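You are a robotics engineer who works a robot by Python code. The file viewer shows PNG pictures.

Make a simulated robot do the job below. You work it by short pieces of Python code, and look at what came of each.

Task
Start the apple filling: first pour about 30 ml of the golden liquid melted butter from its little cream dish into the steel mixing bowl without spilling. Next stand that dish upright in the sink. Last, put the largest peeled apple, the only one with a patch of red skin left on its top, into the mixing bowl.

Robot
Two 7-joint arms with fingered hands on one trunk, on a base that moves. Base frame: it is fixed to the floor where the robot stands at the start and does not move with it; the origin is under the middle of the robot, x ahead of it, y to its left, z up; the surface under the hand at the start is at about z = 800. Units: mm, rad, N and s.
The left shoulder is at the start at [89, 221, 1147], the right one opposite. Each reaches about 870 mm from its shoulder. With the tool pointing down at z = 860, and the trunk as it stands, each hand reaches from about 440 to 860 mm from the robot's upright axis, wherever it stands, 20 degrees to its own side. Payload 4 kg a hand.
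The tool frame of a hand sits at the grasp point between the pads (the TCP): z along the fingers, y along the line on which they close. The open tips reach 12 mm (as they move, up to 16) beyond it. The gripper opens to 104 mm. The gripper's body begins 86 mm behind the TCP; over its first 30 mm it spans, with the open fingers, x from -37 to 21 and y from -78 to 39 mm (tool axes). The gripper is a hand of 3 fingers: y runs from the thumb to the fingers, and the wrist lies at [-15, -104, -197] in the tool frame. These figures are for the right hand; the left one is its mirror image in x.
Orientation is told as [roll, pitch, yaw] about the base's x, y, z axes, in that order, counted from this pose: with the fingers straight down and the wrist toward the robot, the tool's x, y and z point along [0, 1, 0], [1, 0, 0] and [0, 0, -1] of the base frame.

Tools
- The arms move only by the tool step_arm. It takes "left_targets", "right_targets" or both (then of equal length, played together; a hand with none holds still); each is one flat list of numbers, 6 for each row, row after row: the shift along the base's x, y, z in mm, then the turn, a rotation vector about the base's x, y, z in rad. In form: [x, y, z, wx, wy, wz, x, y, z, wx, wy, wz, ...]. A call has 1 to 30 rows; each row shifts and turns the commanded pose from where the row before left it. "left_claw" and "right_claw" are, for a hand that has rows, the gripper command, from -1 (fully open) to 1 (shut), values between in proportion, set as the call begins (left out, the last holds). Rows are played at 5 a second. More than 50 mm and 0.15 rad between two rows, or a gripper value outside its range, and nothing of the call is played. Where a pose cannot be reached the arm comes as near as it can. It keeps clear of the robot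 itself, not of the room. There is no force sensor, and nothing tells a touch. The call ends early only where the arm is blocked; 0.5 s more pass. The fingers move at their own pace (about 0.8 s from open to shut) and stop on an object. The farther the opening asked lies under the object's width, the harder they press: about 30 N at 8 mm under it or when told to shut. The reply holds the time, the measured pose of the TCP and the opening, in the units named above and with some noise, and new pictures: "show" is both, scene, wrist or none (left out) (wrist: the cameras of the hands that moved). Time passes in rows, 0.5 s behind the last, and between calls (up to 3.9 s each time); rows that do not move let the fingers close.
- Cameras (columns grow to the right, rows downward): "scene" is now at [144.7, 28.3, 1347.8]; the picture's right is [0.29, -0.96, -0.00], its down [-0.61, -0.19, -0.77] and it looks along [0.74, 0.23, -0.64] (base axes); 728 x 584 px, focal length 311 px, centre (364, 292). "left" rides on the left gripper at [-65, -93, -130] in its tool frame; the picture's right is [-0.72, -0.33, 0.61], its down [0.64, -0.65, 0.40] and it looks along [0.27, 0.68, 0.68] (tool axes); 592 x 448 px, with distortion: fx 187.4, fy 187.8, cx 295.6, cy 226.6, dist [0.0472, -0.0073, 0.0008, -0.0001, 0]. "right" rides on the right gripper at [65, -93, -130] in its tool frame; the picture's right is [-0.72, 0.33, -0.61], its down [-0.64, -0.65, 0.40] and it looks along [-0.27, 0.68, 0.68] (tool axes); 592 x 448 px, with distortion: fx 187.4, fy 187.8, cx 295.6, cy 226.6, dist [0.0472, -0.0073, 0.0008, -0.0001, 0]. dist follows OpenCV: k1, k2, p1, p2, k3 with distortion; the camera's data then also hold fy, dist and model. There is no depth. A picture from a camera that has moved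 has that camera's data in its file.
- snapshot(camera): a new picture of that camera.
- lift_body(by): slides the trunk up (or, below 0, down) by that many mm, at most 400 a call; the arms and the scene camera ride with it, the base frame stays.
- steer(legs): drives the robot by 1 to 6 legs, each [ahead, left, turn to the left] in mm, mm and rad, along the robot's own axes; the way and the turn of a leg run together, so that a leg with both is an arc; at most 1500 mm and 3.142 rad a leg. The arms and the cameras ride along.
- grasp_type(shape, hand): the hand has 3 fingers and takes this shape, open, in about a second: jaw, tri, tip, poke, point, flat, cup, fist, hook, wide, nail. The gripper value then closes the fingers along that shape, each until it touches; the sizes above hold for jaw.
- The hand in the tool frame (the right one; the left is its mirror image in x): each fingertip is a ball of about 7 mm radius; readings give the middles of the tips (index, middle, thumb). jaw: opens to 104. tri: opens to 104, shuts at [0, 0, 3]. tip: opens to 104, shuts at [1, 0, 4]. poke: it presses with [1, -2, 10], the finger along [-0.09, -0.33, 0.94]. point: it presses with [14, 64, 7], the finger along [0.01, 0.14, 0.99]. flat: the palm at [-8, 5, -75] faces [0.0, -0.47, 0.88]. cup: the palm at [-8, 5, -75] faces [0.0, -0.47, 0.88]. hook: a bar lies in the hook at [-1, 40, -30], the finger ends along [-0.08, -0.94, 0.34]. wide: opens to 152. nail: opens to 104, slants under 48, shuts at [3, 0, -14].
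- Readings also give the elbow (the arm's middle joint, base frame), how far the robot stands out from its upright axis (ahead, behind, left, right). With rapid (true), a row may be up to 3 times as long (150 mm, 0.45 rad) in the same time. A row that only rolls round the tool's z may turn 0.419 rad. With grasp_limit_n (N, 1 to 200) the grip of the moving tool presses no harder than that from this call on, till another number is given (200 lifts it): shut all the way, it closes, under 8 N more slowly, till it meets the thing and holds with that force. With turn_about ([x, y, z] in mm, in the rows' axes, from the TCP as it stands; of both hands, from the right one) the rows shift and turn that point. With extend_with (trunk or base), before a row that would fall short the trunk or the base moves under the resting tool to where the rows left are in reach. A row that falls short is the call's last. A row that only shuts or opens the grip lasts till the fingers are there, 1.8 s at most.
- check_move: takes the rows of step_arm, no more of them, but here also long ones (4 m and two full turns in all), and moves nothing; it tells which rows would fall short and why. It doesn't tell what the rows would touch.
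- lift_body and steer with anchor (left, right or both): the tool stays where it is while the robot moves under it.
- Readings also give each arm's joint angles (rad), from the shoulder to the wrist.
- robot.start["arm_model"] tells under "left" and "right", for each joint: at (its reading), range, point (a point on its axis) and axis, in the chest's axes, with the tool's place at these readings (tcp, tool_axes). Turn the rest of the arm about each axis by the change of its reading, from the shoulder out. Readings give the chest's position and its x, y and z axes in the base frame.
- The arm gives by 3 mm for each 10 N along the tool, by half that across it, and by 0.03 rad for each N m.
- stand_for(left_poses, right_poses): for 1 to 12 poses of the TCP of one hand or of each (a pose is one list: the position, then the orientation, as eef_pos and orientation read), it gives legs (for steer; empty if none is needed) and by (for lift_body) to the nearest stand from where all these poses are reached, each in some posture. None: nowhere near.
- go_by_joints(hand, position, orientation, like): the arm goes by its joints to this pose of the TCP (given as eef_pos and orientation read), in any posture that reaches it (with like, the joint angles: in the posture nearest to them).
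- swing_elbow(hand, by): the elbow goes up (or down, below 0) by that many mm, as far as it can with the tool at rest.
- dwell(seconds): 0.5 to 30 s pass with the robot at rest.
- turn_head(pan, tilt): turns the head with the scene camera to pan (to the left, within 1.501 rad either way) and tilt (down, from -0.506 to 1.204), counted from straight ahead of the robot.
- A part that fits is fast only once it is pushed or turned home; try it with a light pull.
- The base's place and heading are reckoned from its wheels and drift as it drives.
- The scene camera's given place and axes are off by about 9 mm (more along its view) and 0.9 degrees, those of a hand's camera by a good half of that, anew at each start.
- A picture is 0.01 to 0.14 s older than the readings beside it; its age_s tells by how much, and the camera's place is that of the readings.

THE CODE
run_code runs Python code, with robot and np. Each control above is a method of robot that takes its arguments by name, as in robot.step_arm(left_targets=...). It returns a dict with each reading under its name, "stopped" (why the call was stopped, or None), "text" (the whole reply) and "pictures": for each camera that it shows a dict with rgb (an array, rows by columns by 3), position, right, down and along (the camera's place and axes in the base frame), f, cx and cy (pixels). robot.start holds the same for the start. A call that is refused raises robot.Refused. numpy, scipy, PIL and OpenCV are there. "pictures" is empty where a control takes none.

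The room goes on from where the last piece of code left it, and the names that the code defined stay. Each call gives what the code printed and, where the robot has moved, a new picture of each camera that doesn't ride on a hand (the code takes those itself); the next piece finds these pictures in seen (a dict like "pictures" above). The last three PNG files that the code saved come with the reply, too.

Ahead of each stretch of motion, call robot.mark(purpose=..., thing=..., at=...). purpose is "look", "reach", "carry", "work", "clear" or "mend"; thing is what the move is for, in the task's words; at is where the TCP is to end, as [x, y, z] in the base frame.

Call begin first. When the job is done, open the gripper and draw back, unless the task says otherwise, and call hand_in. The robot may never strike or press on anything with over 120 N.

Request:
begin()

```text
The code runs in /workdir/runs/start0.
time_s: 0.0
left_eef_pos: [535.0, 296.4, 1214.3]
left_orientation: [-0.001, 0.002, 0.002]
left_finger_gap: 103.7
left_shape: jaw
left_fingertips: [[-6.4, 58.1, 3.5], [10.7, 58.9, 4.3], [0.3, -58.8, 2.5]]
left_joint angles: [1.18, 1.192, -0.211, 1.82, 1.281, -1.953, 0.656]
left_elbow: [289.5, 471.8, 1169.1]
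right_eef_pos: [576.6, -207.5, 1220.0]
right_orientation: [0.0, 0.002, 0.0]
right_finger_gap: 103.4
right_shape: jaw
right_fingertips: [[6.0, 57.4, 3.2], [-10.6, 59.2, 3.7], [0.5, -58.6, 2.0]]
right_joint angles: [1.552, 1.18, -0.737, 1.724, -1.763, 1.738, -2.309]
right_elbow: [310.2, -439.2, 1242.8]
trunk travel left (down, up): [-550.0, 390.0]
robot x, y, heading: [1.5, 0.3, -0.004]
stands out: [653.0, 305.0, 551.0, 514.0]
chest position: [2.9, 0.7, 1134.8]
chest axes: [[1.0, 0.0, -0.0026], [0.0, 1.0, -0.0003], [0.0026, 0.0003, 1.0]]
head pan, tilt: [0.297, 0.688]
at 0 s; pictures: scene
```

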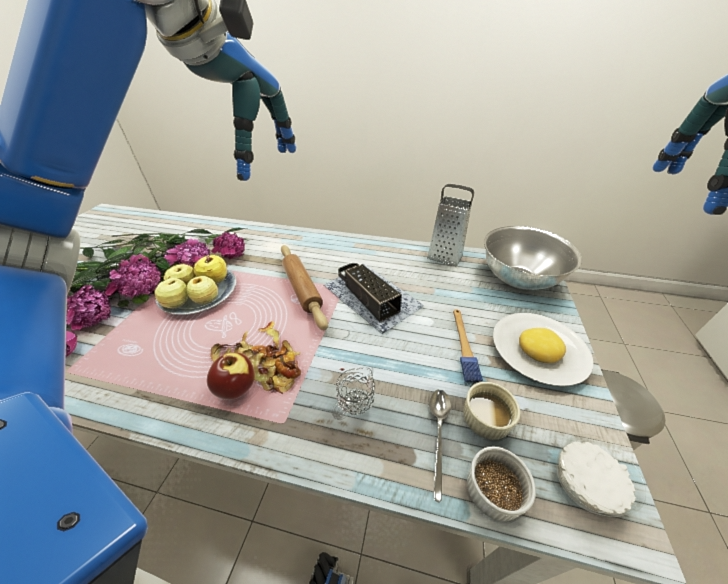

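```python
import numpy as np, cv2
from PIL import Image
print(robot.start.keys())
for k,v in robot.start.items():
    if k not in('pictures','text'): print(k,v)
p=robot.start['pictures']['scene']
print({k:v for k,v in p.items() if k!='rgb'})
def save(img,name,box=None,s=1):
    if box: img=img[box[1]:box[3],box[0]:box[2]]
    im=cv2.resize(img,None,fx=s,fy=s,interpolation=cv2.INTER_CUBIC)
    Image.fromarray(im).save(name)
save(p['rgb'],'a.png',(400,300,700,560),4)
save(p['rgb'],'b.png',(100,200,350,420),4)
print([m for m in dir(robot) if not m.startswith('_')])
```

```text
dict_keys(['stopped', 'text', 'time_s', 'left_eef_pos', 'left_orientation', 'left_finger_gap', 'left_shape', 'left_fingertips', 'left_joint angles', 'left_elbow', 'right_eef_pos', 'right_orientation', 'right_finger_gap', 'right_shape', 'right_fingertips', 'right_joint angles', 'right_elbow', 'trunk travel left (down, up)', 'robot x, y, heading', 'stands out', 'chest position', 'chest axes', 'head pan, tilt', 'pictures', 'arm_model'])
stopped None
time_s 0.0
left_eef_pos [535.0, 296.4, 1214.3]
left_orientation [-0.001, 0.002, 0.002]
left_finger_gap 103.7
left_shape jaw
left_fingertips [[-6.4, 58.1, 3.5], [10.7, 58.9, 4.3], [0.3, -58.8, 2.5]]
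left_joint angles [1.18, 1.192, -0.211, 1.82, 1.281, -1.953, 0.656]
left_elbow [289.5, 471.8, 1169.1]
right_eef_pos [576.6, -207.5, 1220.0]
right_orientation [0.0, 0.002, 0.0]
right_finger_gap 103.4
right_shape jaw
right_fingertips [[6.0, 57.4, 3.2], [-10.6, 59.2, 3.7], [0.5, -58.6, 2.0]]
right_joint angles [1.552, 1.18, -0.737, 1.724, -1.763, 1.738, -2.309]
right_elbow [310.2, -439.2, 1242.8]
trunk travel left (down, up) [-550.0, 390.0]
robot x, y, heading [1.5, 0.3, -0.004]
stands out [653.0, 305.0, 551.0, 514.0]
chest position [2.9, 0.7, 1134.8]
chest axes [[1.0, 0.0, -0.0026], [0.0, 1.0, -0.0003], [0.0026, 0.0003, 1.0]]
head pan, tilt [0.297, 0.688]
arm_model {'left': {'at': [1.17984, 1.19206, -0.21153, 1.82108, 1.2816, -1.95267, 0.65537], 'range': [[-1.15192, 2.96706], [-0.40143, 2.56563], [-2.56563, 2.56563], [0.03491, 2.51327], [-2.86234, 2.86234], [-2.00713, 2.00713], [-3.00197, 3.00197]], 'point': [[67.0, 154.6, 1.1], [86.1, 220.9, 13.4], [141.8, 299.0, 13.7], [287.5, 470.2, 37.4], [345.3, 433.2, 119.2], [423.9, 310.3, 280.6], [457.2, 310.3, 236.8]], 'axis': [[0.0008, -0.9552, -0.2958], [0.3787, -0.2735, 0.8842], [-0.5805, -0.8143, -0.0033], [0.6253, -0.4432, -0.6423], [-0.3615, 0.5649, -0.7417], [-0.4846, -0.7935, -0.3682], [-0.6045, -0.0005, 0.7966]], 'slides': [False, False, False, False, False, False, False], 'tcp': [529.0, 295.2, 83.7], 'tool_axes': [[-0.0012, 1.0, -0.0003], [1.0, 0.0012, 0.0033], [0.0033, -0.0003, -1.0]]}, 'right': {'at': [1.5516, 1.18072, -0.73618, 1.72404, -1.76261, 1.73748, -2.30837], 'range': [[-1.15192, 2.96706], [-0.40143, 2.56563], [-2.56563, 2.56563], [0.03491, 2.51327], [-2.86234, 2.86234], [-2.00713, 2.00713], [-3.00197, 3.00197]], 'point': [[67.0, -155.4, 1.0], [87.6, -219.4, 20.4], [148.7, -290.5, 41.3], [307.0, -437.6, 107.3],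 [372.1, -381.9, 171.0], [465.0, -223.1, 287.1], [498.3, -223.1, 243.3]], 'axis': [[-0.0008, -0.9554, 0.2952], [-0.0167, -0.2952, -0.9553], [0.6359, -0.7404, 0.2177], [-0.5606, -0.2493, 0.7897], [0.4271, 0.7299, 0.5337], [-0.5895, 0.6723, -0.4477], [0.6052, 0.0005, -0.7961]], 'slides': [False, False, False, False, False, False, False], 'tcp': [570.3, -207.9, 90.3], 'tool_axes': [[-0.0005, 1.0, 0.0003], [1.0, 0.0005, 0.0042], [0.0042, 0.0003, -1.0]]}}
{'position': array([ 144.7,   28.3, 1347.8]), 'right': array([ 2.925e-01, -9.563e-01, -5.000e-04]), 'down': array([-0.6093, -0.186 , -0.7708]), 'along': array([ 0.737 ,  0.2257, -0.6371]), 'f': 311.4, 'cx': 364.0, 'cy': 292.0, 'age_s': 0.103}
['Refused', 'start']
at 0 s; pictures: a.png, b.png
```

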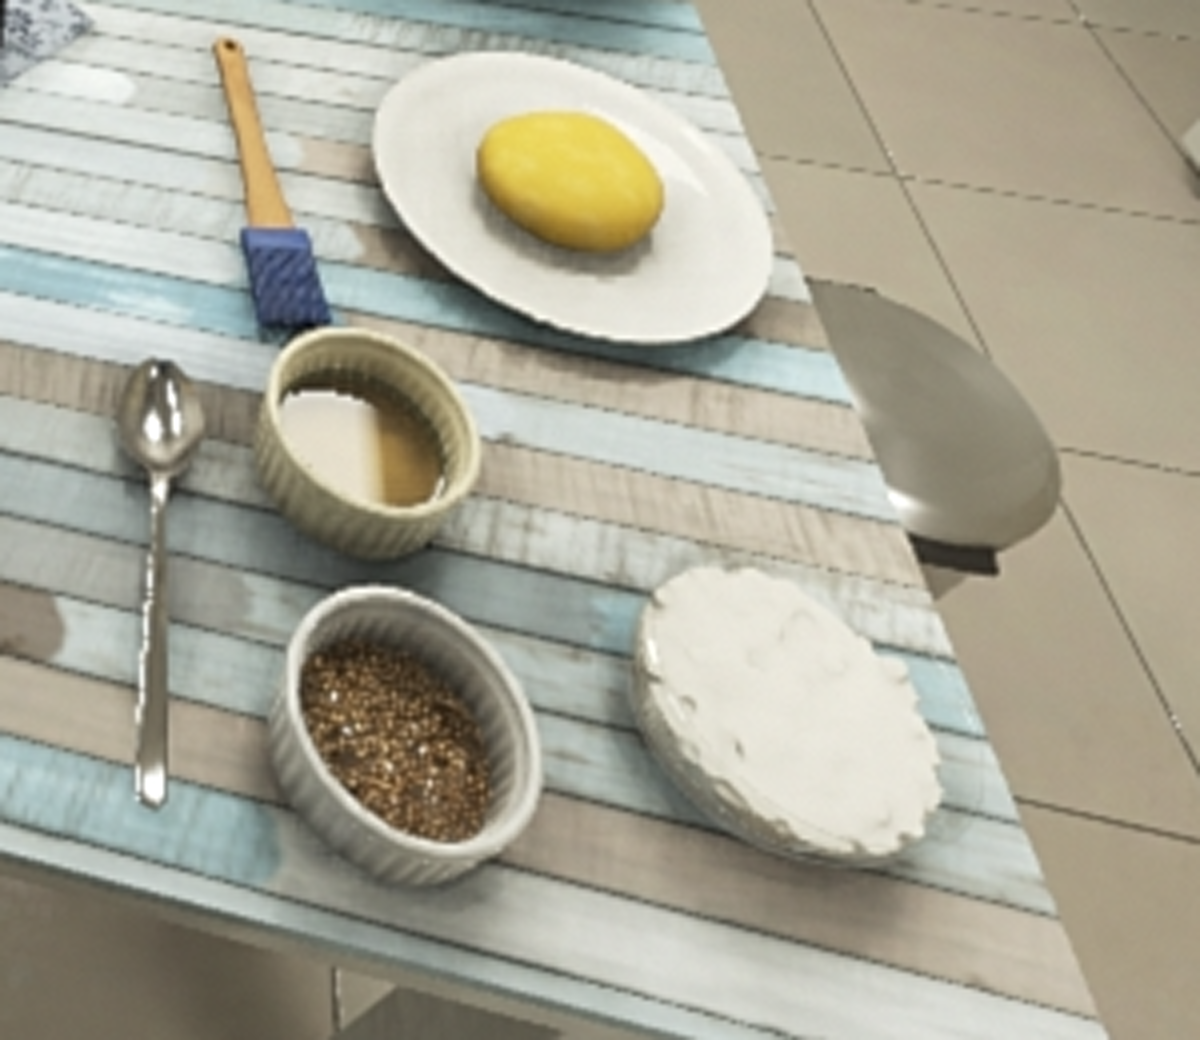

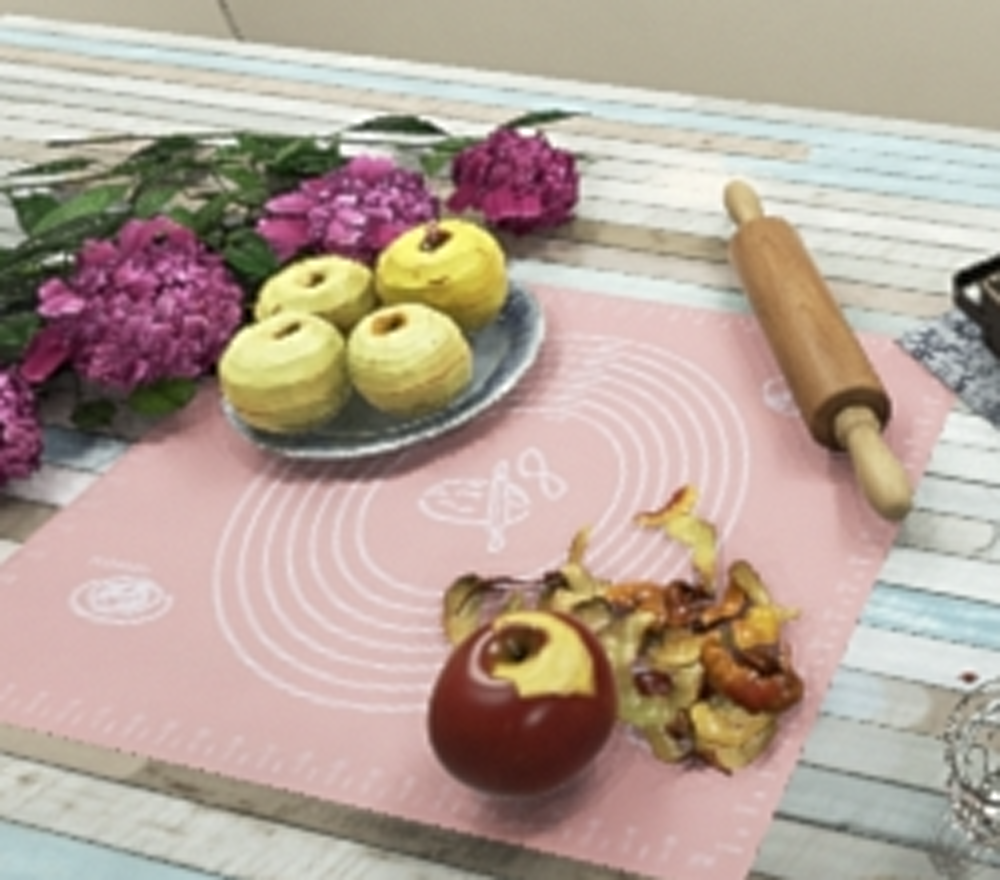

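```python
S0=p
rl=robot.snapshot(camera='left'); rr=robot.snapshot(camera='right')
L0=rl['pictures']['left']; R0=rr['pictures']['right']
save(L0['rgb'],'l.png',None,2); save(R0['rgb'],'r.png',None,2)
print({k:v for k,v in R0.items() if k!='rgb'})
robot.mark(purpose='look',thing='sink',at=[576.6,-207.5,1220.0])
r=robot.turn_head(pan=-1.3,tilt=0.5)
S1=r['pictures']['scene']
print(r['text'])
```

```text
{'position': array([ 485.5, -141.7, 1351.2]), 'right': array([ 0.3271, -0.7191,  0.6131]), 'down': array([-0.6528, -0.6411, -0.4035]), 'along': array([ 0.6833, -0.2682, -0.6791]), 'f': 187.4, 'cx': 295.6, 'cy': 226.6, 'fy': 187.8, 'dist': array([ 0.0472, -0.0073,  0.0008, -0.0001,  0.    ]), 'model': 'radial', 'age_s': 0.111}
time_s: 2.1
left_eef_pos: [534.7, 296.4, 1214.4]
left_orientation: [-0.001, 0.003, 0.002]
left_finger_gap: 103.7
left_shape: jaw
left_fingertips: [[-6.4, 58.1, 3.5], [10.7, 58.9, 4.3], [0.3, -58.8, 2.5]]
left_joint angles: [1.18, 1.192, -0.211, 1.82, 1.283, -1.953, 0.656]
left_elbow: [289.5, 471.8, 1169.1]
right_eef_pos: [576.7, -207.7, 1219.9]
right_orientation: [0.0, 0.002, 0.0]
right_finger_gap: 103.4
right_shape: jaw
right_fingertips: [[6.0, 57.4, 3.2], [-10.6, 59.2, 3.7], [0.5, -58.6, 2.0]]
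right_joint angles: [1.552, 1.18, -0.737, 1.723, -1.763, 1.738, -2.309]
right_elbow: [310.2, -439.2, 1242.8]
trunk travel left (down, up): [-550.0, 390.0]
robot x, y, heading: [1.5, 0.3, -0.004]
stands out: [653.0, 305.0, 551.0, 514.0]
chest position: [2.9, 0.6, 1134.8]
chest axes: [[1.0, 0.0, -0.0026], [0.0, 1.0, -0.0002], [0.0026, 0.0002, 1.0]]
head pan, tilt: [-1.3, 0.499]
at 2 s; pictures: scene, l.png, r.png
```

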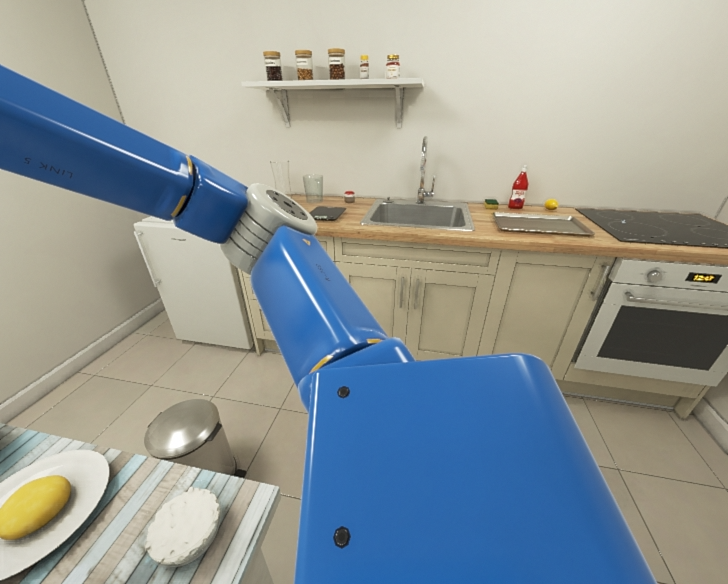

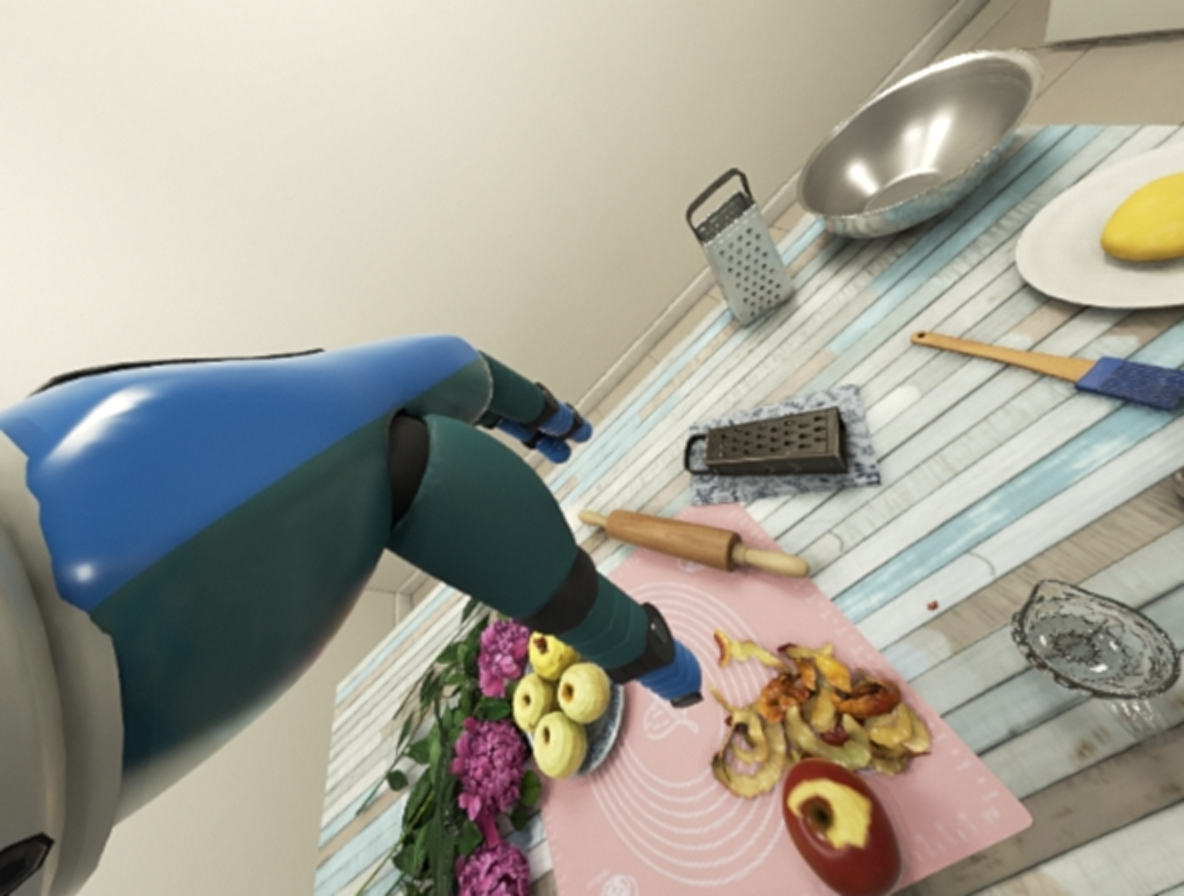

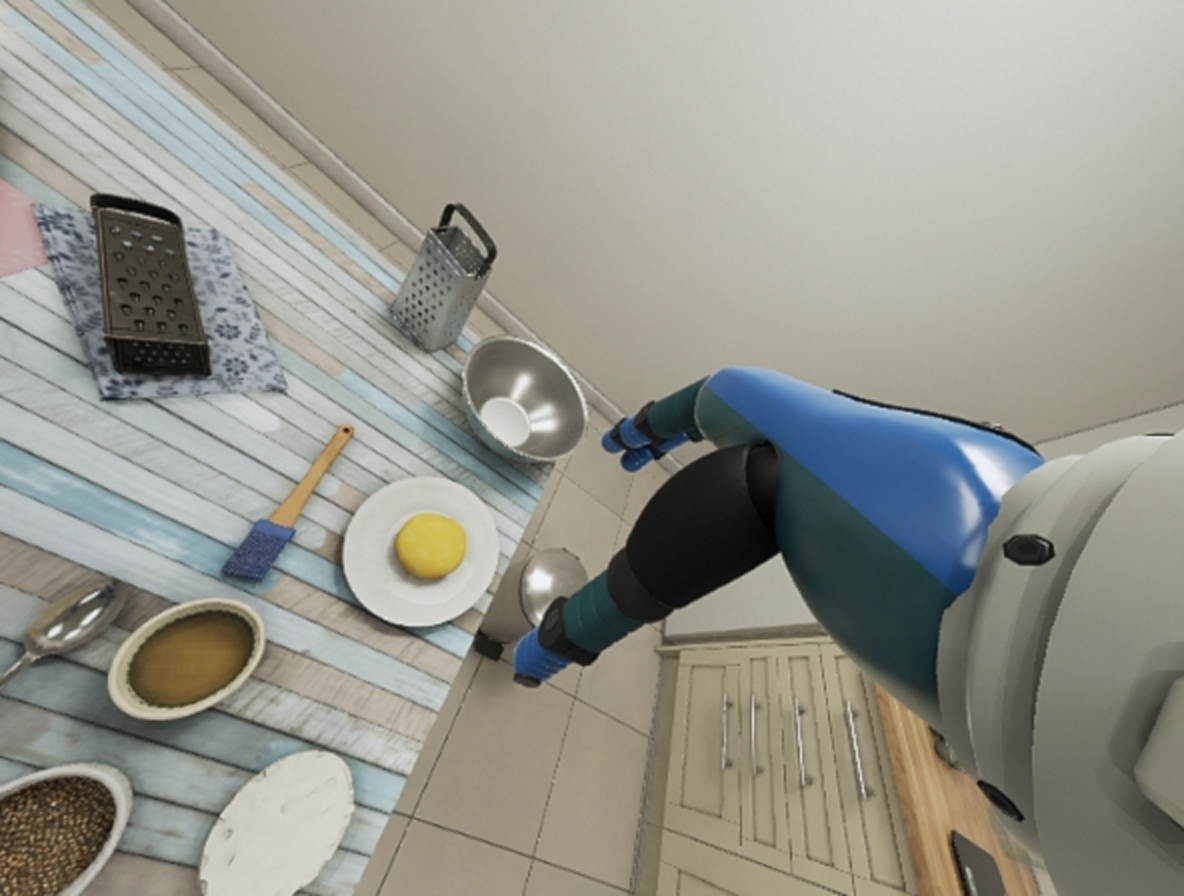

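```python
from scipy.spatial.transform import Rotation as Rot
from scipy.optimize import least_squares
def K(c): return np.array([[c['f'],0,c['cx']],[0,c.get('fy',c['f']),c['cy']],[0,0,1.]])
def Rc(c): return np.array([c['right'],c['down'],c['along']])
def ray(c,uv):
    uv=np.array(uv,float).reshape(-1,1,2)
    d=c.get('dist'); 
    n=cv2.undistortPoints(uv,K(c),None if d is None else np.array(d,float)).reshape(-1,2)
    v=np.c_[n,np.ones(len(n))]@Rc(c); v/=np.linalg.norm(v,axis=1)[:,None]
    return v
def onz(c,uv,z):
    v=ray(c,uv); o=np.array(c['position']); t=(z-o[2])/v[:,2]
    return (o+v*t[:,None]).squeeze()
def proj(c,P):
    P=np.array(P,float).reshape(-1,3); q=(P-c['position'])@Rc(c).T
    d=c.get('dist'); d=np.zeros(5) if d is None else np.array(d,float)
    uv,_=cv2.projectPoints(q,np.zeros(3),np.zeros(3),K(c),d); return uv.reshape(-1,2)
def tri(*obs):
    A=np.zeros((3,3));b=np.zeros(3)
    for c,uv in obs:
        v=ray(c,uv)[0];M=np.eye(3)-np.outer(v,v);A+=M;b+=M@c['position']
    P=np.linalg.solve(A,b)
    return P.round(1),[ (proj(c,P)[0]-np.array(uv)).round(1) for c,uv in obs]
def grid(c,name,box,s=6,step=10,over=None):
    img=c['rgb'][box[1]:box[3],box[0]:box[2]]
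    im=cv2.resize(img,None,fx=s,fy=s,interpolation=cv2.INTER_CUBIC).copy()
    for x in range((box[0]//step+1)*step,box[2],step):
        X=int((x-box[0]+.5)*s); cv2.line(im,(X,0),(X,8),(255,0,0),1); cv2.putText(im,str(x),(X-12,20),0,0.4,(255,0,0),1)
    for y in range((box[1]//step+1)*step,box[3],step):
        Y=int((y-box[1]+.5)*s); cv2.line(im,(0,Y),(8,Y),(255,0,0),1); cv2.putText(im,str(y),(10,Y+4),0,0.4,(255,0,0),1)
    if over:
        for P,col in over:
            for u in proj(c,P):
                cv2.circle(im,(int((u[0]-box[0]+.5)*s),int((u[1]-box[1]+.5)*s)),1,col,-1)
    if name: Image.fromarray(im).save(name)
    return im
def circ(c,r,n=72):
    a=np.linspace(0,2*np.pi,n,endpoint=False); return np.c_[c[0]+r*np.cos(a),c[1]+r*np.sin(a),np.full(n,c[2])]
print('brush hole',tri((S0,(457.3,311.5)),(R0,(173,215.5)),(L0,(459,168.5))))
print('dough',tri((S0,(542,345)),(R0,(215.5,273))))
print('stem',tri((S0,(208.5,259)),(L0,(271,323))))
print('red stem',tri((S0,(229,361)),(L0,(408,406))))
print('mat corner',tri((S0,(284,422.5)),(L0,(515,412))))
print('table corner S1',onz(S1,(279,486),800))
print('table edge',onz(S0,[(686,584),(570,290),(400,505),(100,434),(100,204),(300,231)],800))
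grid(S0,'a.png',(455,370,535,450),10)
grid(R0,'b.png',(45,290,145,370),10)
grid(S0,'c.png',(475,215,595,305),8)
```

```text
brush hole (array([737.5, -26. , 828.1]), [array([-0.4,  0.9]), array([-1. ,  0.5]), array([-1. , -1.7])])
dough (array([ 674.8, -203. ,  839.8]), [array([-0.9, -0.5]), array([0.3, 0.7])])
stem (array([651.2, 591.1, 918.8]), [array([-1.4, -0.3]), array([ 0.8, -1. ])])
red stem (array([411.5, 370.2, 892. ]), [array([-2.2,  0.1]), array([ 0.8, -2.4])])
mat corner (array([362. , 247. , 827.7]), [array([-3.7,  0.7]), array([ 1. , -4.3])])
table corner S1 [ 310.46109283 -366.20031012  800.        ]
table edge [[ 333.1992259  -349.23537987  800.        ]
 [ 954.00597478 -323.10427368  800.        ]
 [ 311.2661486    22.61667343  800.        ]
 [ 261.76949356  555.84043993  800.        ]
 [1009.46778797 1452.55805953  800.        ]
 [1042.17982274  545.29723688  800.        ]]
at 2 s; pictures: a.png, b.png, c.png
```

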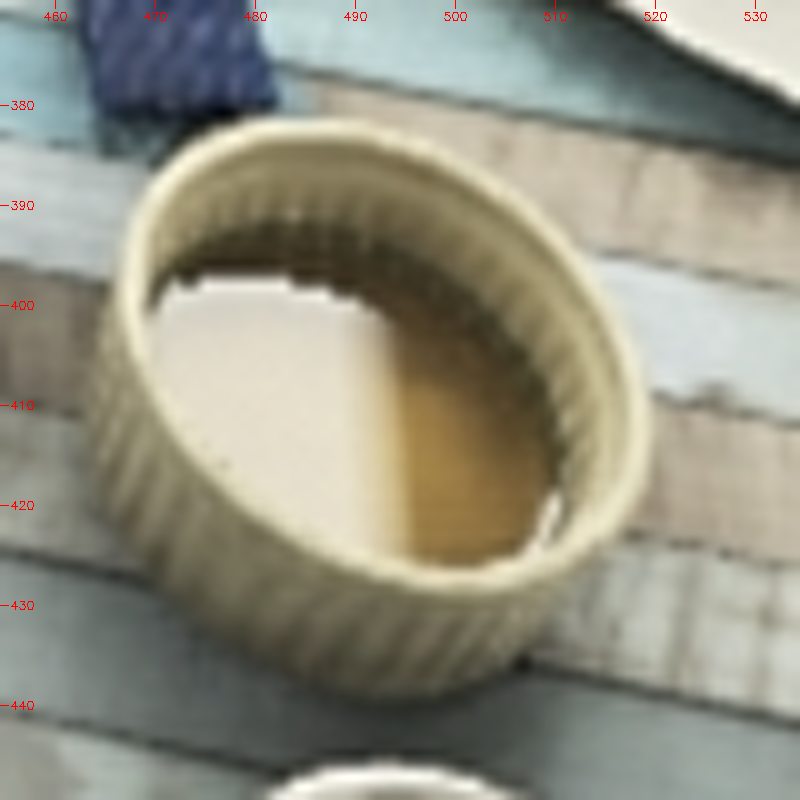

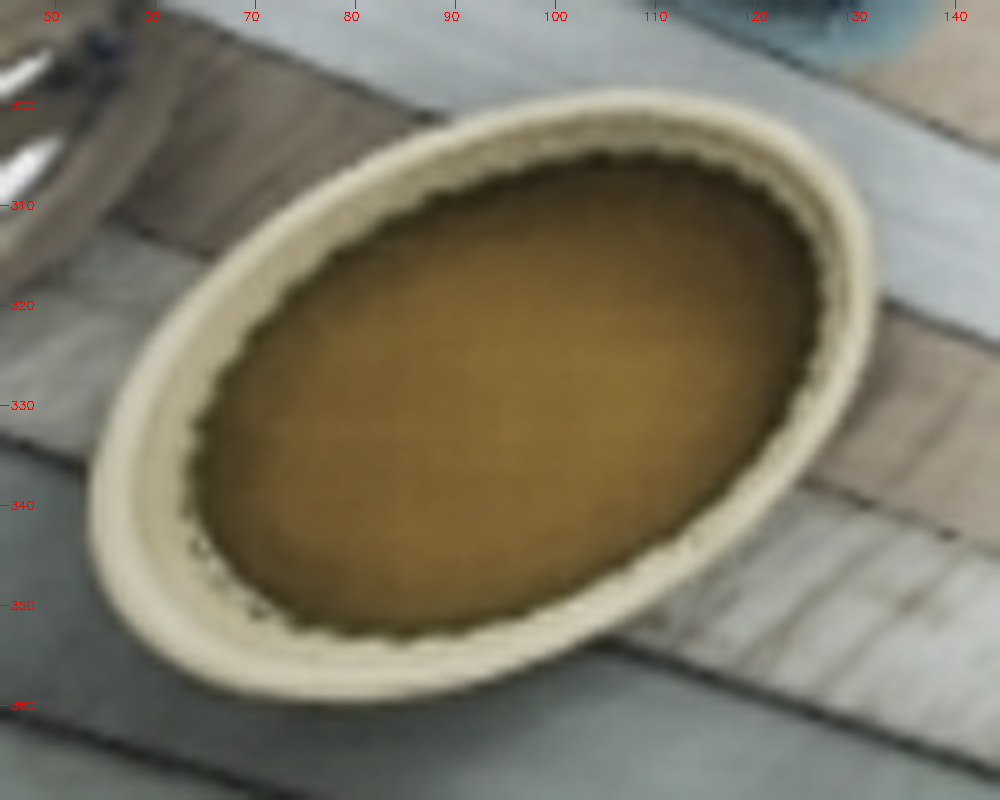

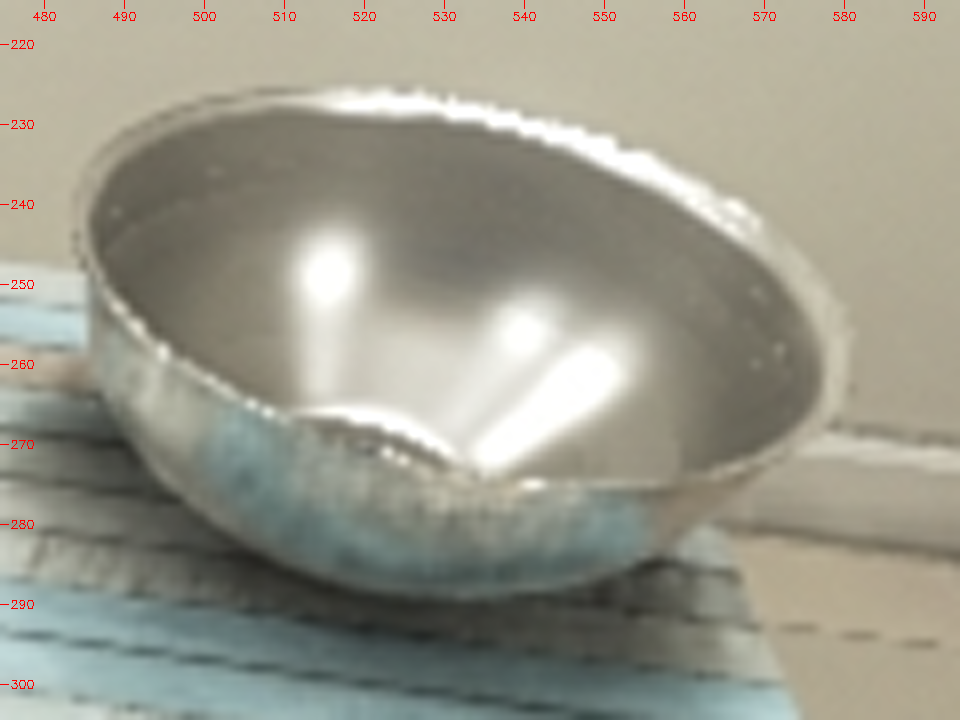

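```python
def cpx(box,s,pts): return np.array(pts,float)/s+np.array(box[:2])-.5
def fitcirc(obs,x0):
    def res(x):
        out=[]
        for c,pts in obs:
            P=onz(c,pts,x[2]); d=np.hypot(P[:,0]-x[0],P[:,1]-x[1])-x[3]; out+=list(d)
        return np.array(out)
    s=least_squares(res,x0); return s.x.round(1),np.abs(s.fun).max().round(2)
dS=cpx((455,370),10,[(115,290),(135,210),(200,145),(310,117),(420,138),(530,205),(610,295),(652,410),(630,510),(560,570),(460,592),(350,570),(230,500),(150,400)])
dR=cpx((45,290),10,[(88,500),(120,380),(220,255),(350,160),(480,108),(630,87),(770,115),(855,190),(878,280),(850,400),(770,510),(650,610),(500,680),(340,703),(200,680),(115,600)])
print('dish rim',fitcirc([(S0,dS),(R0,dR)],[480,-90,870,44]))
bS=cpx((475,215),8,[(73,235),(110,150),(220,100),(370,88),(520,105),(660,150),(780,230),(850,340),(830,420),(740,475),(600,490),(450,470),(290,420),(150,345)])
bR=np.array([(462,385),(470,353),(500,335),(545,347),(575,380),(588,420),(575,452),(545,462),(500,447),(472,418)])/2
print('bowl rim',fitcirc([(S0,bS),(R0,bR)],[900,-210,900,110]))
print('wheel',onz(S0,(325,560),50),onz(S0,(325,560),150))
print('bin',tri((S0,(625,400)),(R0,(277,292)),(S1,(182,426))))
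for z in (850,900,920):
    print(z,'sink',onz(S1,[(361,224),(474,231),(468,204),(374,198)],z).round(0).tolist(),'counter edge',onz(S1,[(340,233),(600,250)],z).round(0).tolist())
print('floor cab',onz(S1,[(180,341),(250,350),(560,393),(680,418),(0,420),(160,308)],0).round(0))
print('bin foot',onz(S1,[(240,474)],0))
grid(S0,'a.png',(280,500,728,584),3,20)
grid(S1,'b.png',(330,120,530,260),6,10)
```

```text
dish rim (array([492.2, -98.3, 852.3,  44.6]), np.float64(1.69))
bowl rim (array([ 909.1, -174.9,  937.3,  114.1]), np.float64(8.49))
wheel [320.3322637  213.31858537  50.        ] [306.79918744 199.0622604  150.        ]
bin (array([ 947.4, -637.3,  385.3]), [array([-3.6,  3.2]), array([4.1, 4.1]), array([-9. ,  3.8])])
850 sink [[570.0, -1795.0, 850.0], [-55.0, -1838.0, 850.0], [-33.0, -2491.0, 850.0], [667.0, -2497.0, 850.0]] counter edge [[631.0, -1605.0, 850.0], [-608.0, -1699.0, 850.0]]
900 sink [[522.0, -1631.0, 900.0], [-42.0, -1669.0, 900.0], [-22.0, -2259.0, 900.0], [610.0, -2265.0, 900.0]] counter edge [[578.0, -1459.0, 900.0], [-541.0, -1544.0, 900.0]]
920 sink [[504.0, -1565.0, 920.0], [-37.0, -1602.0, 920.0], [-17.0, -2166.0, 920.0], [587.0, -2172.0, 920.0]] counter edge [[556.0, -1401.0, 920.0], [-515.0, -1482.0, 920.0]]
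floor cab [[ 1810. -1457.     0.]
 [ 1276. -1504.     0.]
 [ -663. -1650.     0.]
 [-1228. -1629.     0.]
 [ 2199.  -655.     0.]
 [ 2312. -1779.     0.]]
bin foot [ 826.01479187 -744.73523524    0.        ]
at 2 s; pictures: a.png, b.png
```

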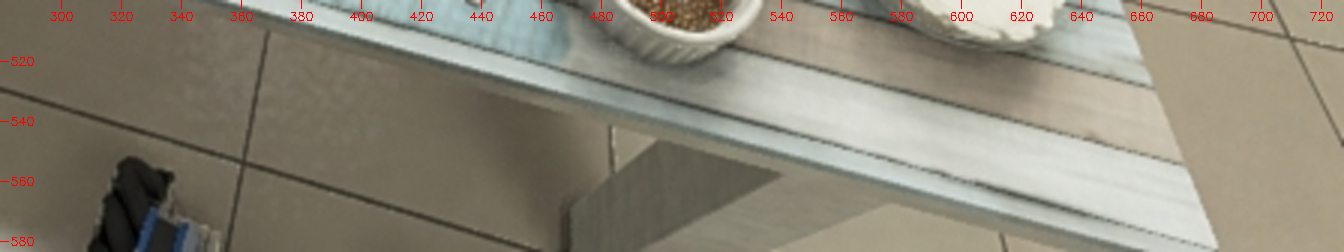

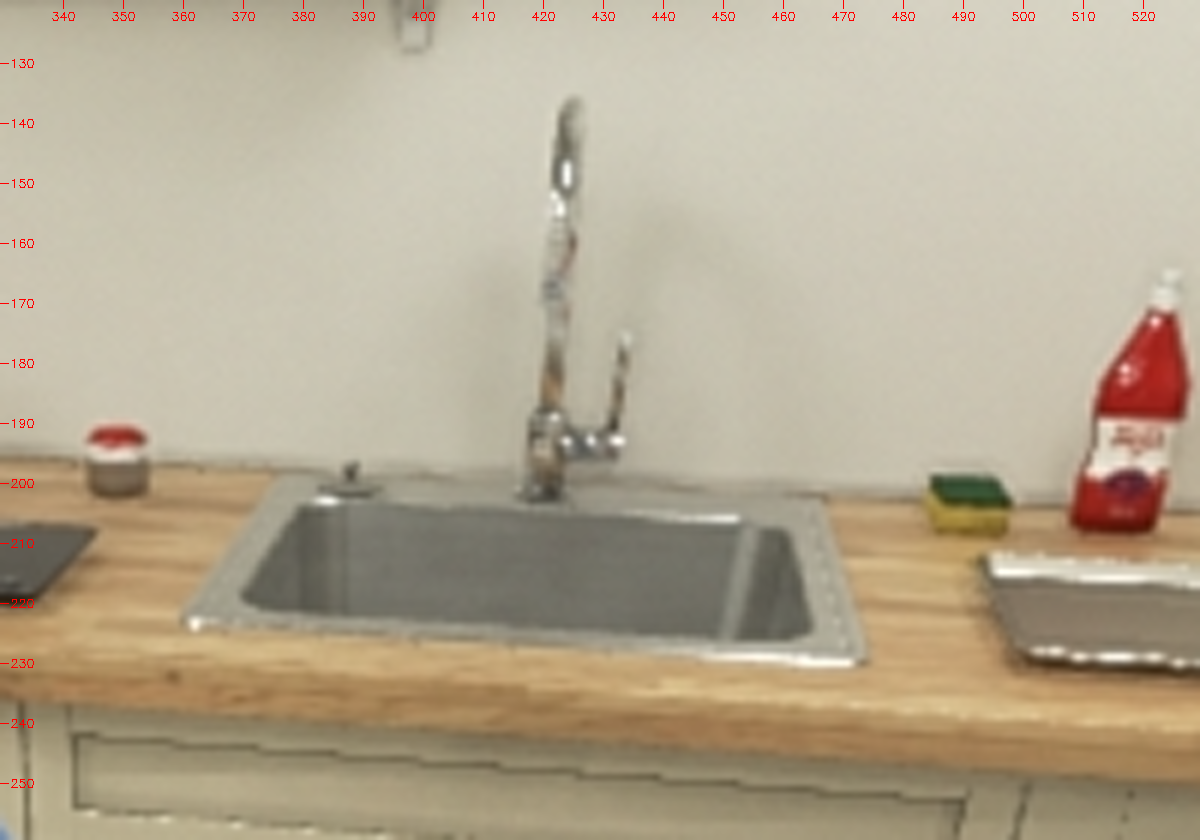

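```python
robot.mark(purpose='look',thing='butter dish and mixing bowl',at=[576.6,-207.5,1220.0])
r=robot.turn_head(pan=-0.2,tilt=0.92)
S2=r['pictures']['scene']
print({k:v for k,v in S2.items() if k!='rgb'})
save(S2['rgb'],'a.png',None,2)
```

```text
{'position': array([ 134.1,  -16.2, 1327.3]), 'right': array([-2.010e-01, -9.796e-01,  8.000e-04]), 'down': array([-0.7799,  0.1595, -0.6053]), 'along': array([ 0.5928, -0.1223, -0.796 ]), 'f': 311.4, 'cx': 364.0, 'cy': 292.0, 'age_s': 0.085}
at 4 s; pictures: scene, a.png
```

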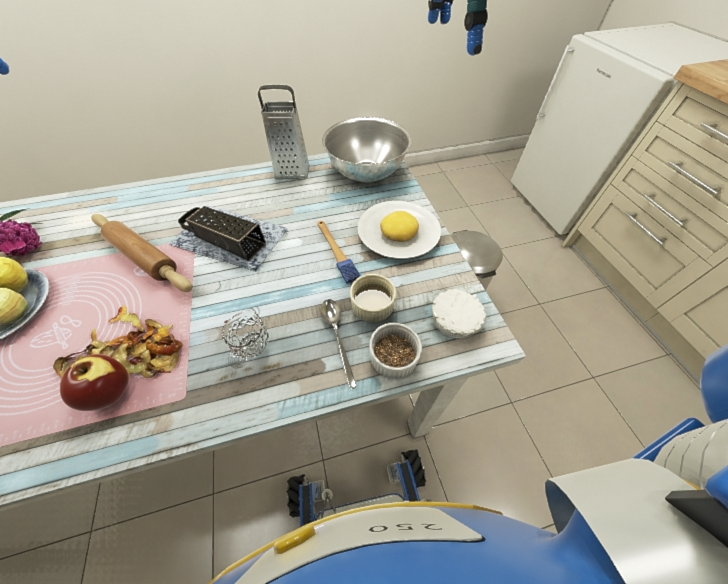

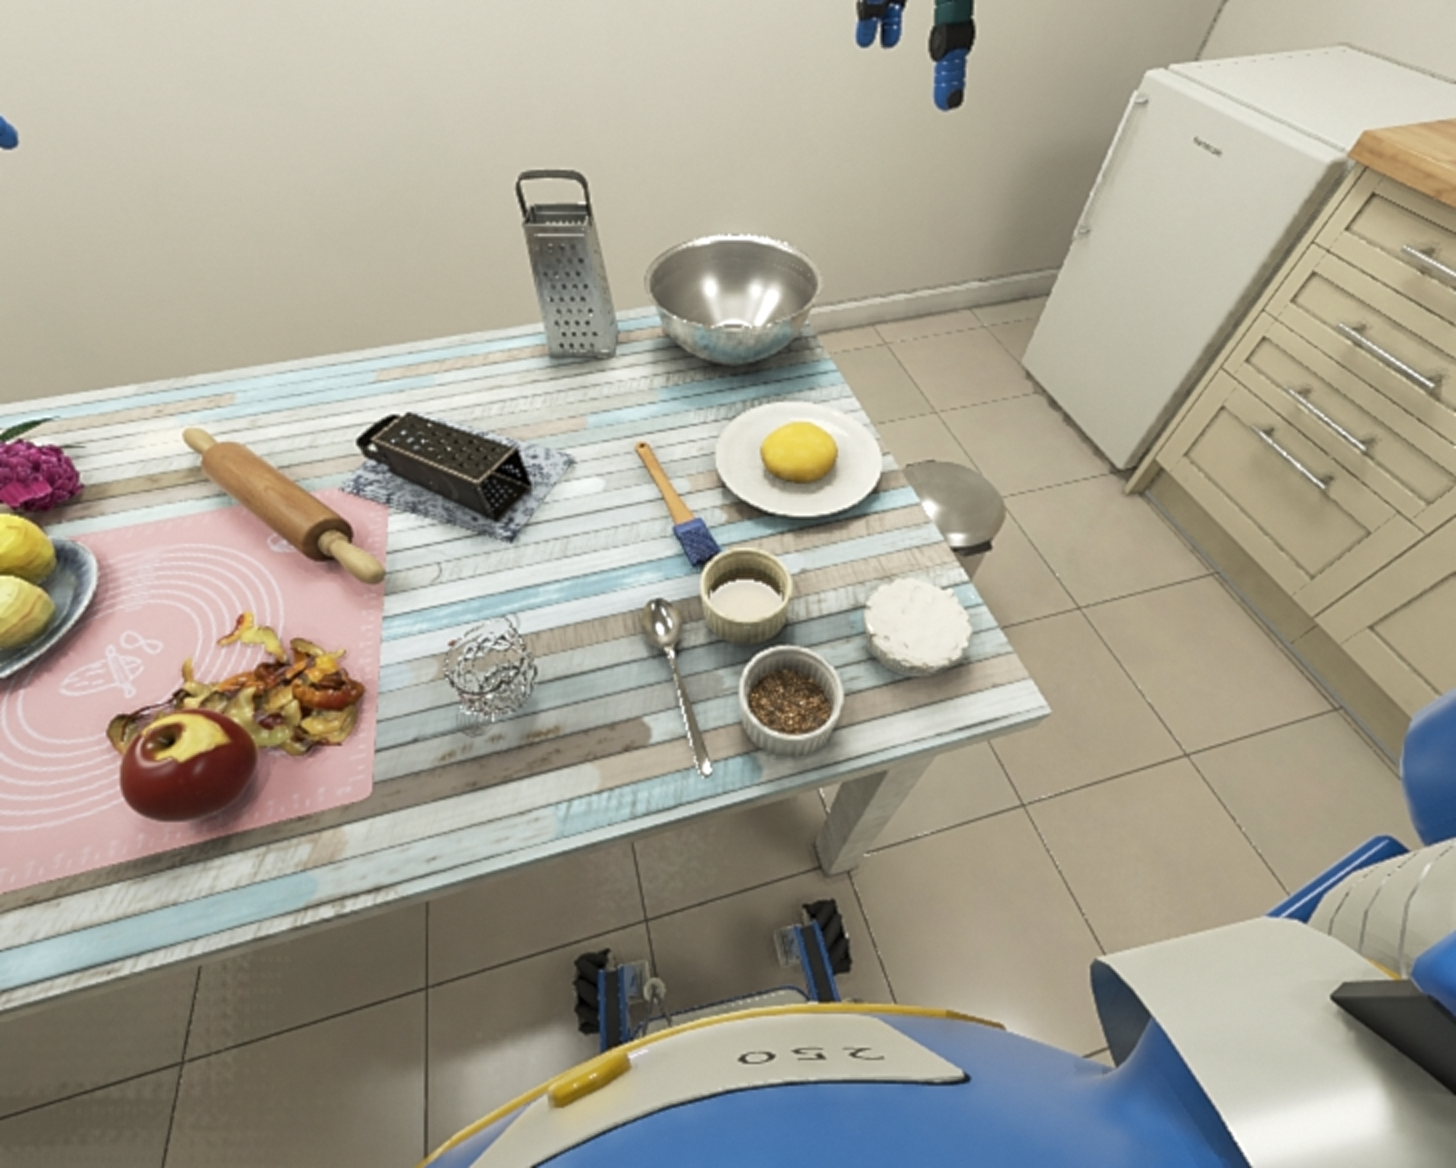

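```python
print('leg foot',onz(S2,[(412,437),(429,433),(407,421)],0).round(0))
print('wheels',onz(S2,[(410,450),(424,470),(295,476),(287,500)],70).round(0))
def ortho(c,z,xr,yr,res):
    xs=np.arange(xr[1],xr[0],-res); ys=np.arange(yr[1],yr[0],-res)
    X,Y=np.meshgrid(xs,ys,indexing='ij'); P=np.stack([X,Y,np.full(X.shape,z)],-1).reshape(-1,3)
    q=(P-c['position'])@Rc(c).T
    x=q[:,0]/q[:,2]; y=q[:,1]/q[:,2]; r2=x*x+y*y
    d=c.get('dist')
    if d is not None:
        f=1+d[0]*r2+d[1]*r2*r2
        x,y=x*f+2*d[2]*x*y+d[3]*(r2+2*x*x), y*f+d[2]*(r2+2*y*y)+2*d[3]*x*y
    u=x*c['f']+c['cx']; v=y*c.get('fy',c['f'])+c['cy']
    bad=(q[:,2]<=0)|(r2>4.5); u[bad]=-10
    return cv2.remap(c['rgb'],u.reshape(X.shape).astype('f4'),v.reshape(X.shape).astype('f4'),cv2.INTER_CUBIC),xs,ys
ims=[ortho(c,805,(250,1100),(-400,800),1.5)[0] for c in (S0,S2,R0,L0)]
Image.fromarray(np.vstack([np.hstack(ims[:2]),np.hstack(ims[2:])])).save('a.png')
```

```text
leg foot [[ 379. -261.    0.]
 [ 379. -332.    0.]
 [ 441. -259.    0.]]
wheels [[ 325. -228.   70.]
 [ 253. -258.   70.]
 [ 326.  190.   70.]
 [ 261.  221.   70.]]
at 4 s; pictures: a.png
```

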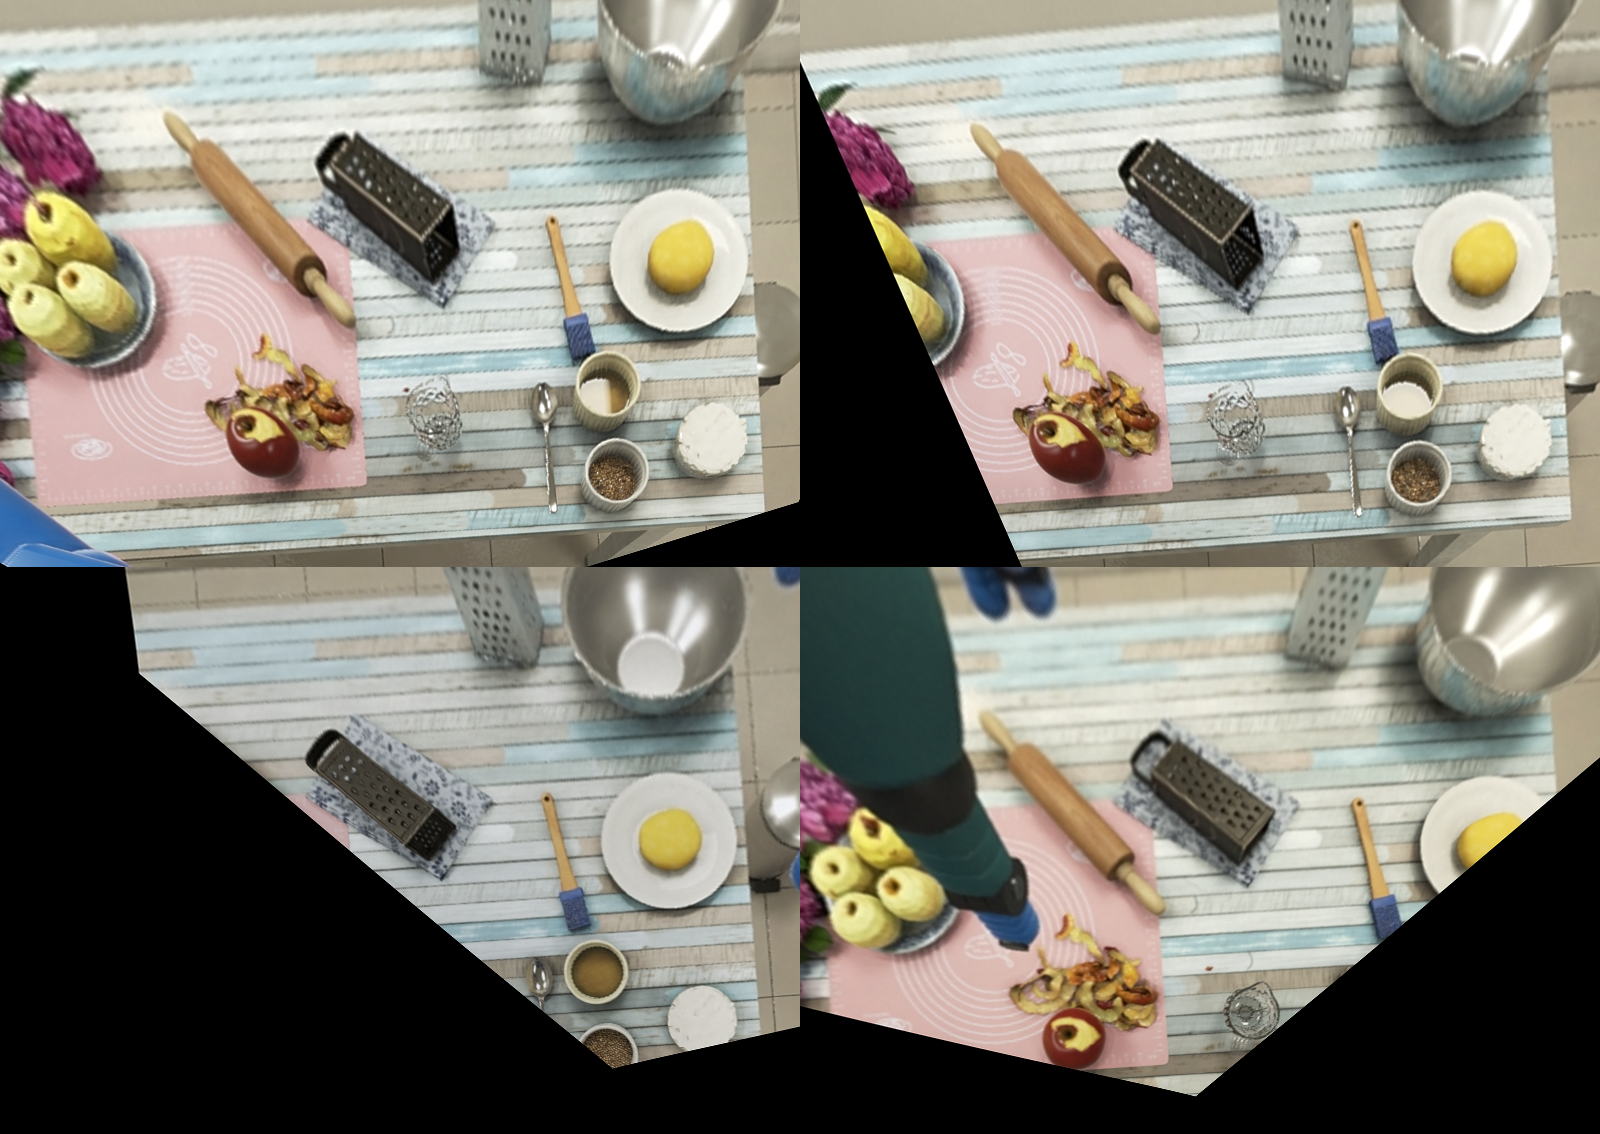

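```python
CAL={'scene':np.zeros(6),'left':np.zeros(6),'right':np.zeros(6)}
for c in (S0,S1,S2): c['cam']='scene'
R0['cam']='right'; L0['cam']='left'
def corr(c,d=None):
    if d is None: d=CAL[c['cam']]
    R=Rc(c); U,_,Vt=np.linalg.svd(R); R=U@Vt
    o=dict(c); o['position']=np.array(c['position'])+d[:3]@R
    R2=Rot.from_rotvec(d[3:6]).as_matrix().T@R
    o['right'],o['down'],o['along']=R2
    return o
def matches(a,b,z,xr,yr,res=1.5,ps=16,sr=18,n=300,thr=0.8):
    ca,cb=corr(a),corr(b)
    A,xs,ys=ortho(ca,z,xr,yr,res); B,_,_=ortho(cb,z,xr,yr,res)
    ma=cv2.erode((A.sum(2)>0).astype('u1'),np.ones((2*ps+3,)*2,'u1')); mb=cv2.erode((B.sum(2)>0).astype('u1'),np.ones((2*ps+11,)*2,'u1'))
    A=cv2.GaussianBlur(A,(0,0),1.0).astype('f4');B=cv2.GaussianBlur(B,(0,0),1.0).astype('f4')
    g=A.mean(2); pts=cv2.goodFeaturesToTrack(g,n,0.002,10,mask=ma&mb,blockSize=11)
    out=[]
    if pts is None: return out
    for x,y in pts.reshape(-1,2).astype(int):
        if min(x,y)<ps+sr or x>=A.shape[1]-ps-sr or y>=A.shape[0]-ps-sr: continue
        m=cv2.matchTemplate(B[y-ps-sr:y+ps+sr+1,x-ps-sr:x+ps+sr+1],A[y-ps:y+ps+1,x-ps:x+ps+1],cv2.TM_CCOEFF_NORMED)
        _,mx,_,(i,j)=cv2.minMaxLoc(m)
        if mx<thr or i in(0,2*sr) or j in (0,2*sr): continue
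        cx=m[j,i-1]-2*mx+m[j,i+1]; cy=m[j-1,i]-2*mx+m[j+1,i]
        if cx>-0.004 or cy>-0.004: continue
        di=i-sr+0.5*(m[j,i-1]-m[j,i+1])/cx; dj=j-sr+0.5*(m[j-1,i]-m[j+1,i])/cy
        Pa=[xs[y],ys[x],z]; Pb=[xs[y]-dj*res,ys[x]-di*res,z]
        out.append((proj(ca,Pa)[0],proj(cb,Pb)[0]))
    return out
R_0=np.array([[0,1,0],[1,0,0],[0,0,-1.]]).T
def toolR(o): return Rot.from_euler('xyz',o).as_matrix()@R_0
def tips(r,h): return np.array(r[h+'_eef_pos'])+np.array(r[h+'_fingertips'])@toolR(r[h+'_orientation']).T
st=robot.start
ims=[grid(S0,None,(220,110,320,200),6,10,[(tips(st,'left'),(255,255,0))]),grid(S2,None,(410,0,510,90),6,10,[(tips(st,'right'),(255,255,0))])]
ims2=[grid(R0,None,(240,200,340,350),6,10,[(tips(st,'right'),(255,255,0))]),grid(L0,None,(260,200,360,360),6,10,[(tips(st,'left'),(255,255,0))])[:900]]
Image.fromarray(np.vstack([np.hstack(ims),np.hstack(ims2)])).save('a.png')
M=[]
for a,b in [(S0,S2),(S0,R0),(S2,R0),(S0,L0),(S2,L0),(R0,L0)]:
    m=matches(a,b,805,(280,1060),(-380,800)); print(len(m))
    M.append((a,b,np.array([x[0] for x in m]),np.array([x[1] for x in m])))
```

```text
245
152
148
113
147
126
at 4 s; pictures: a.png
```

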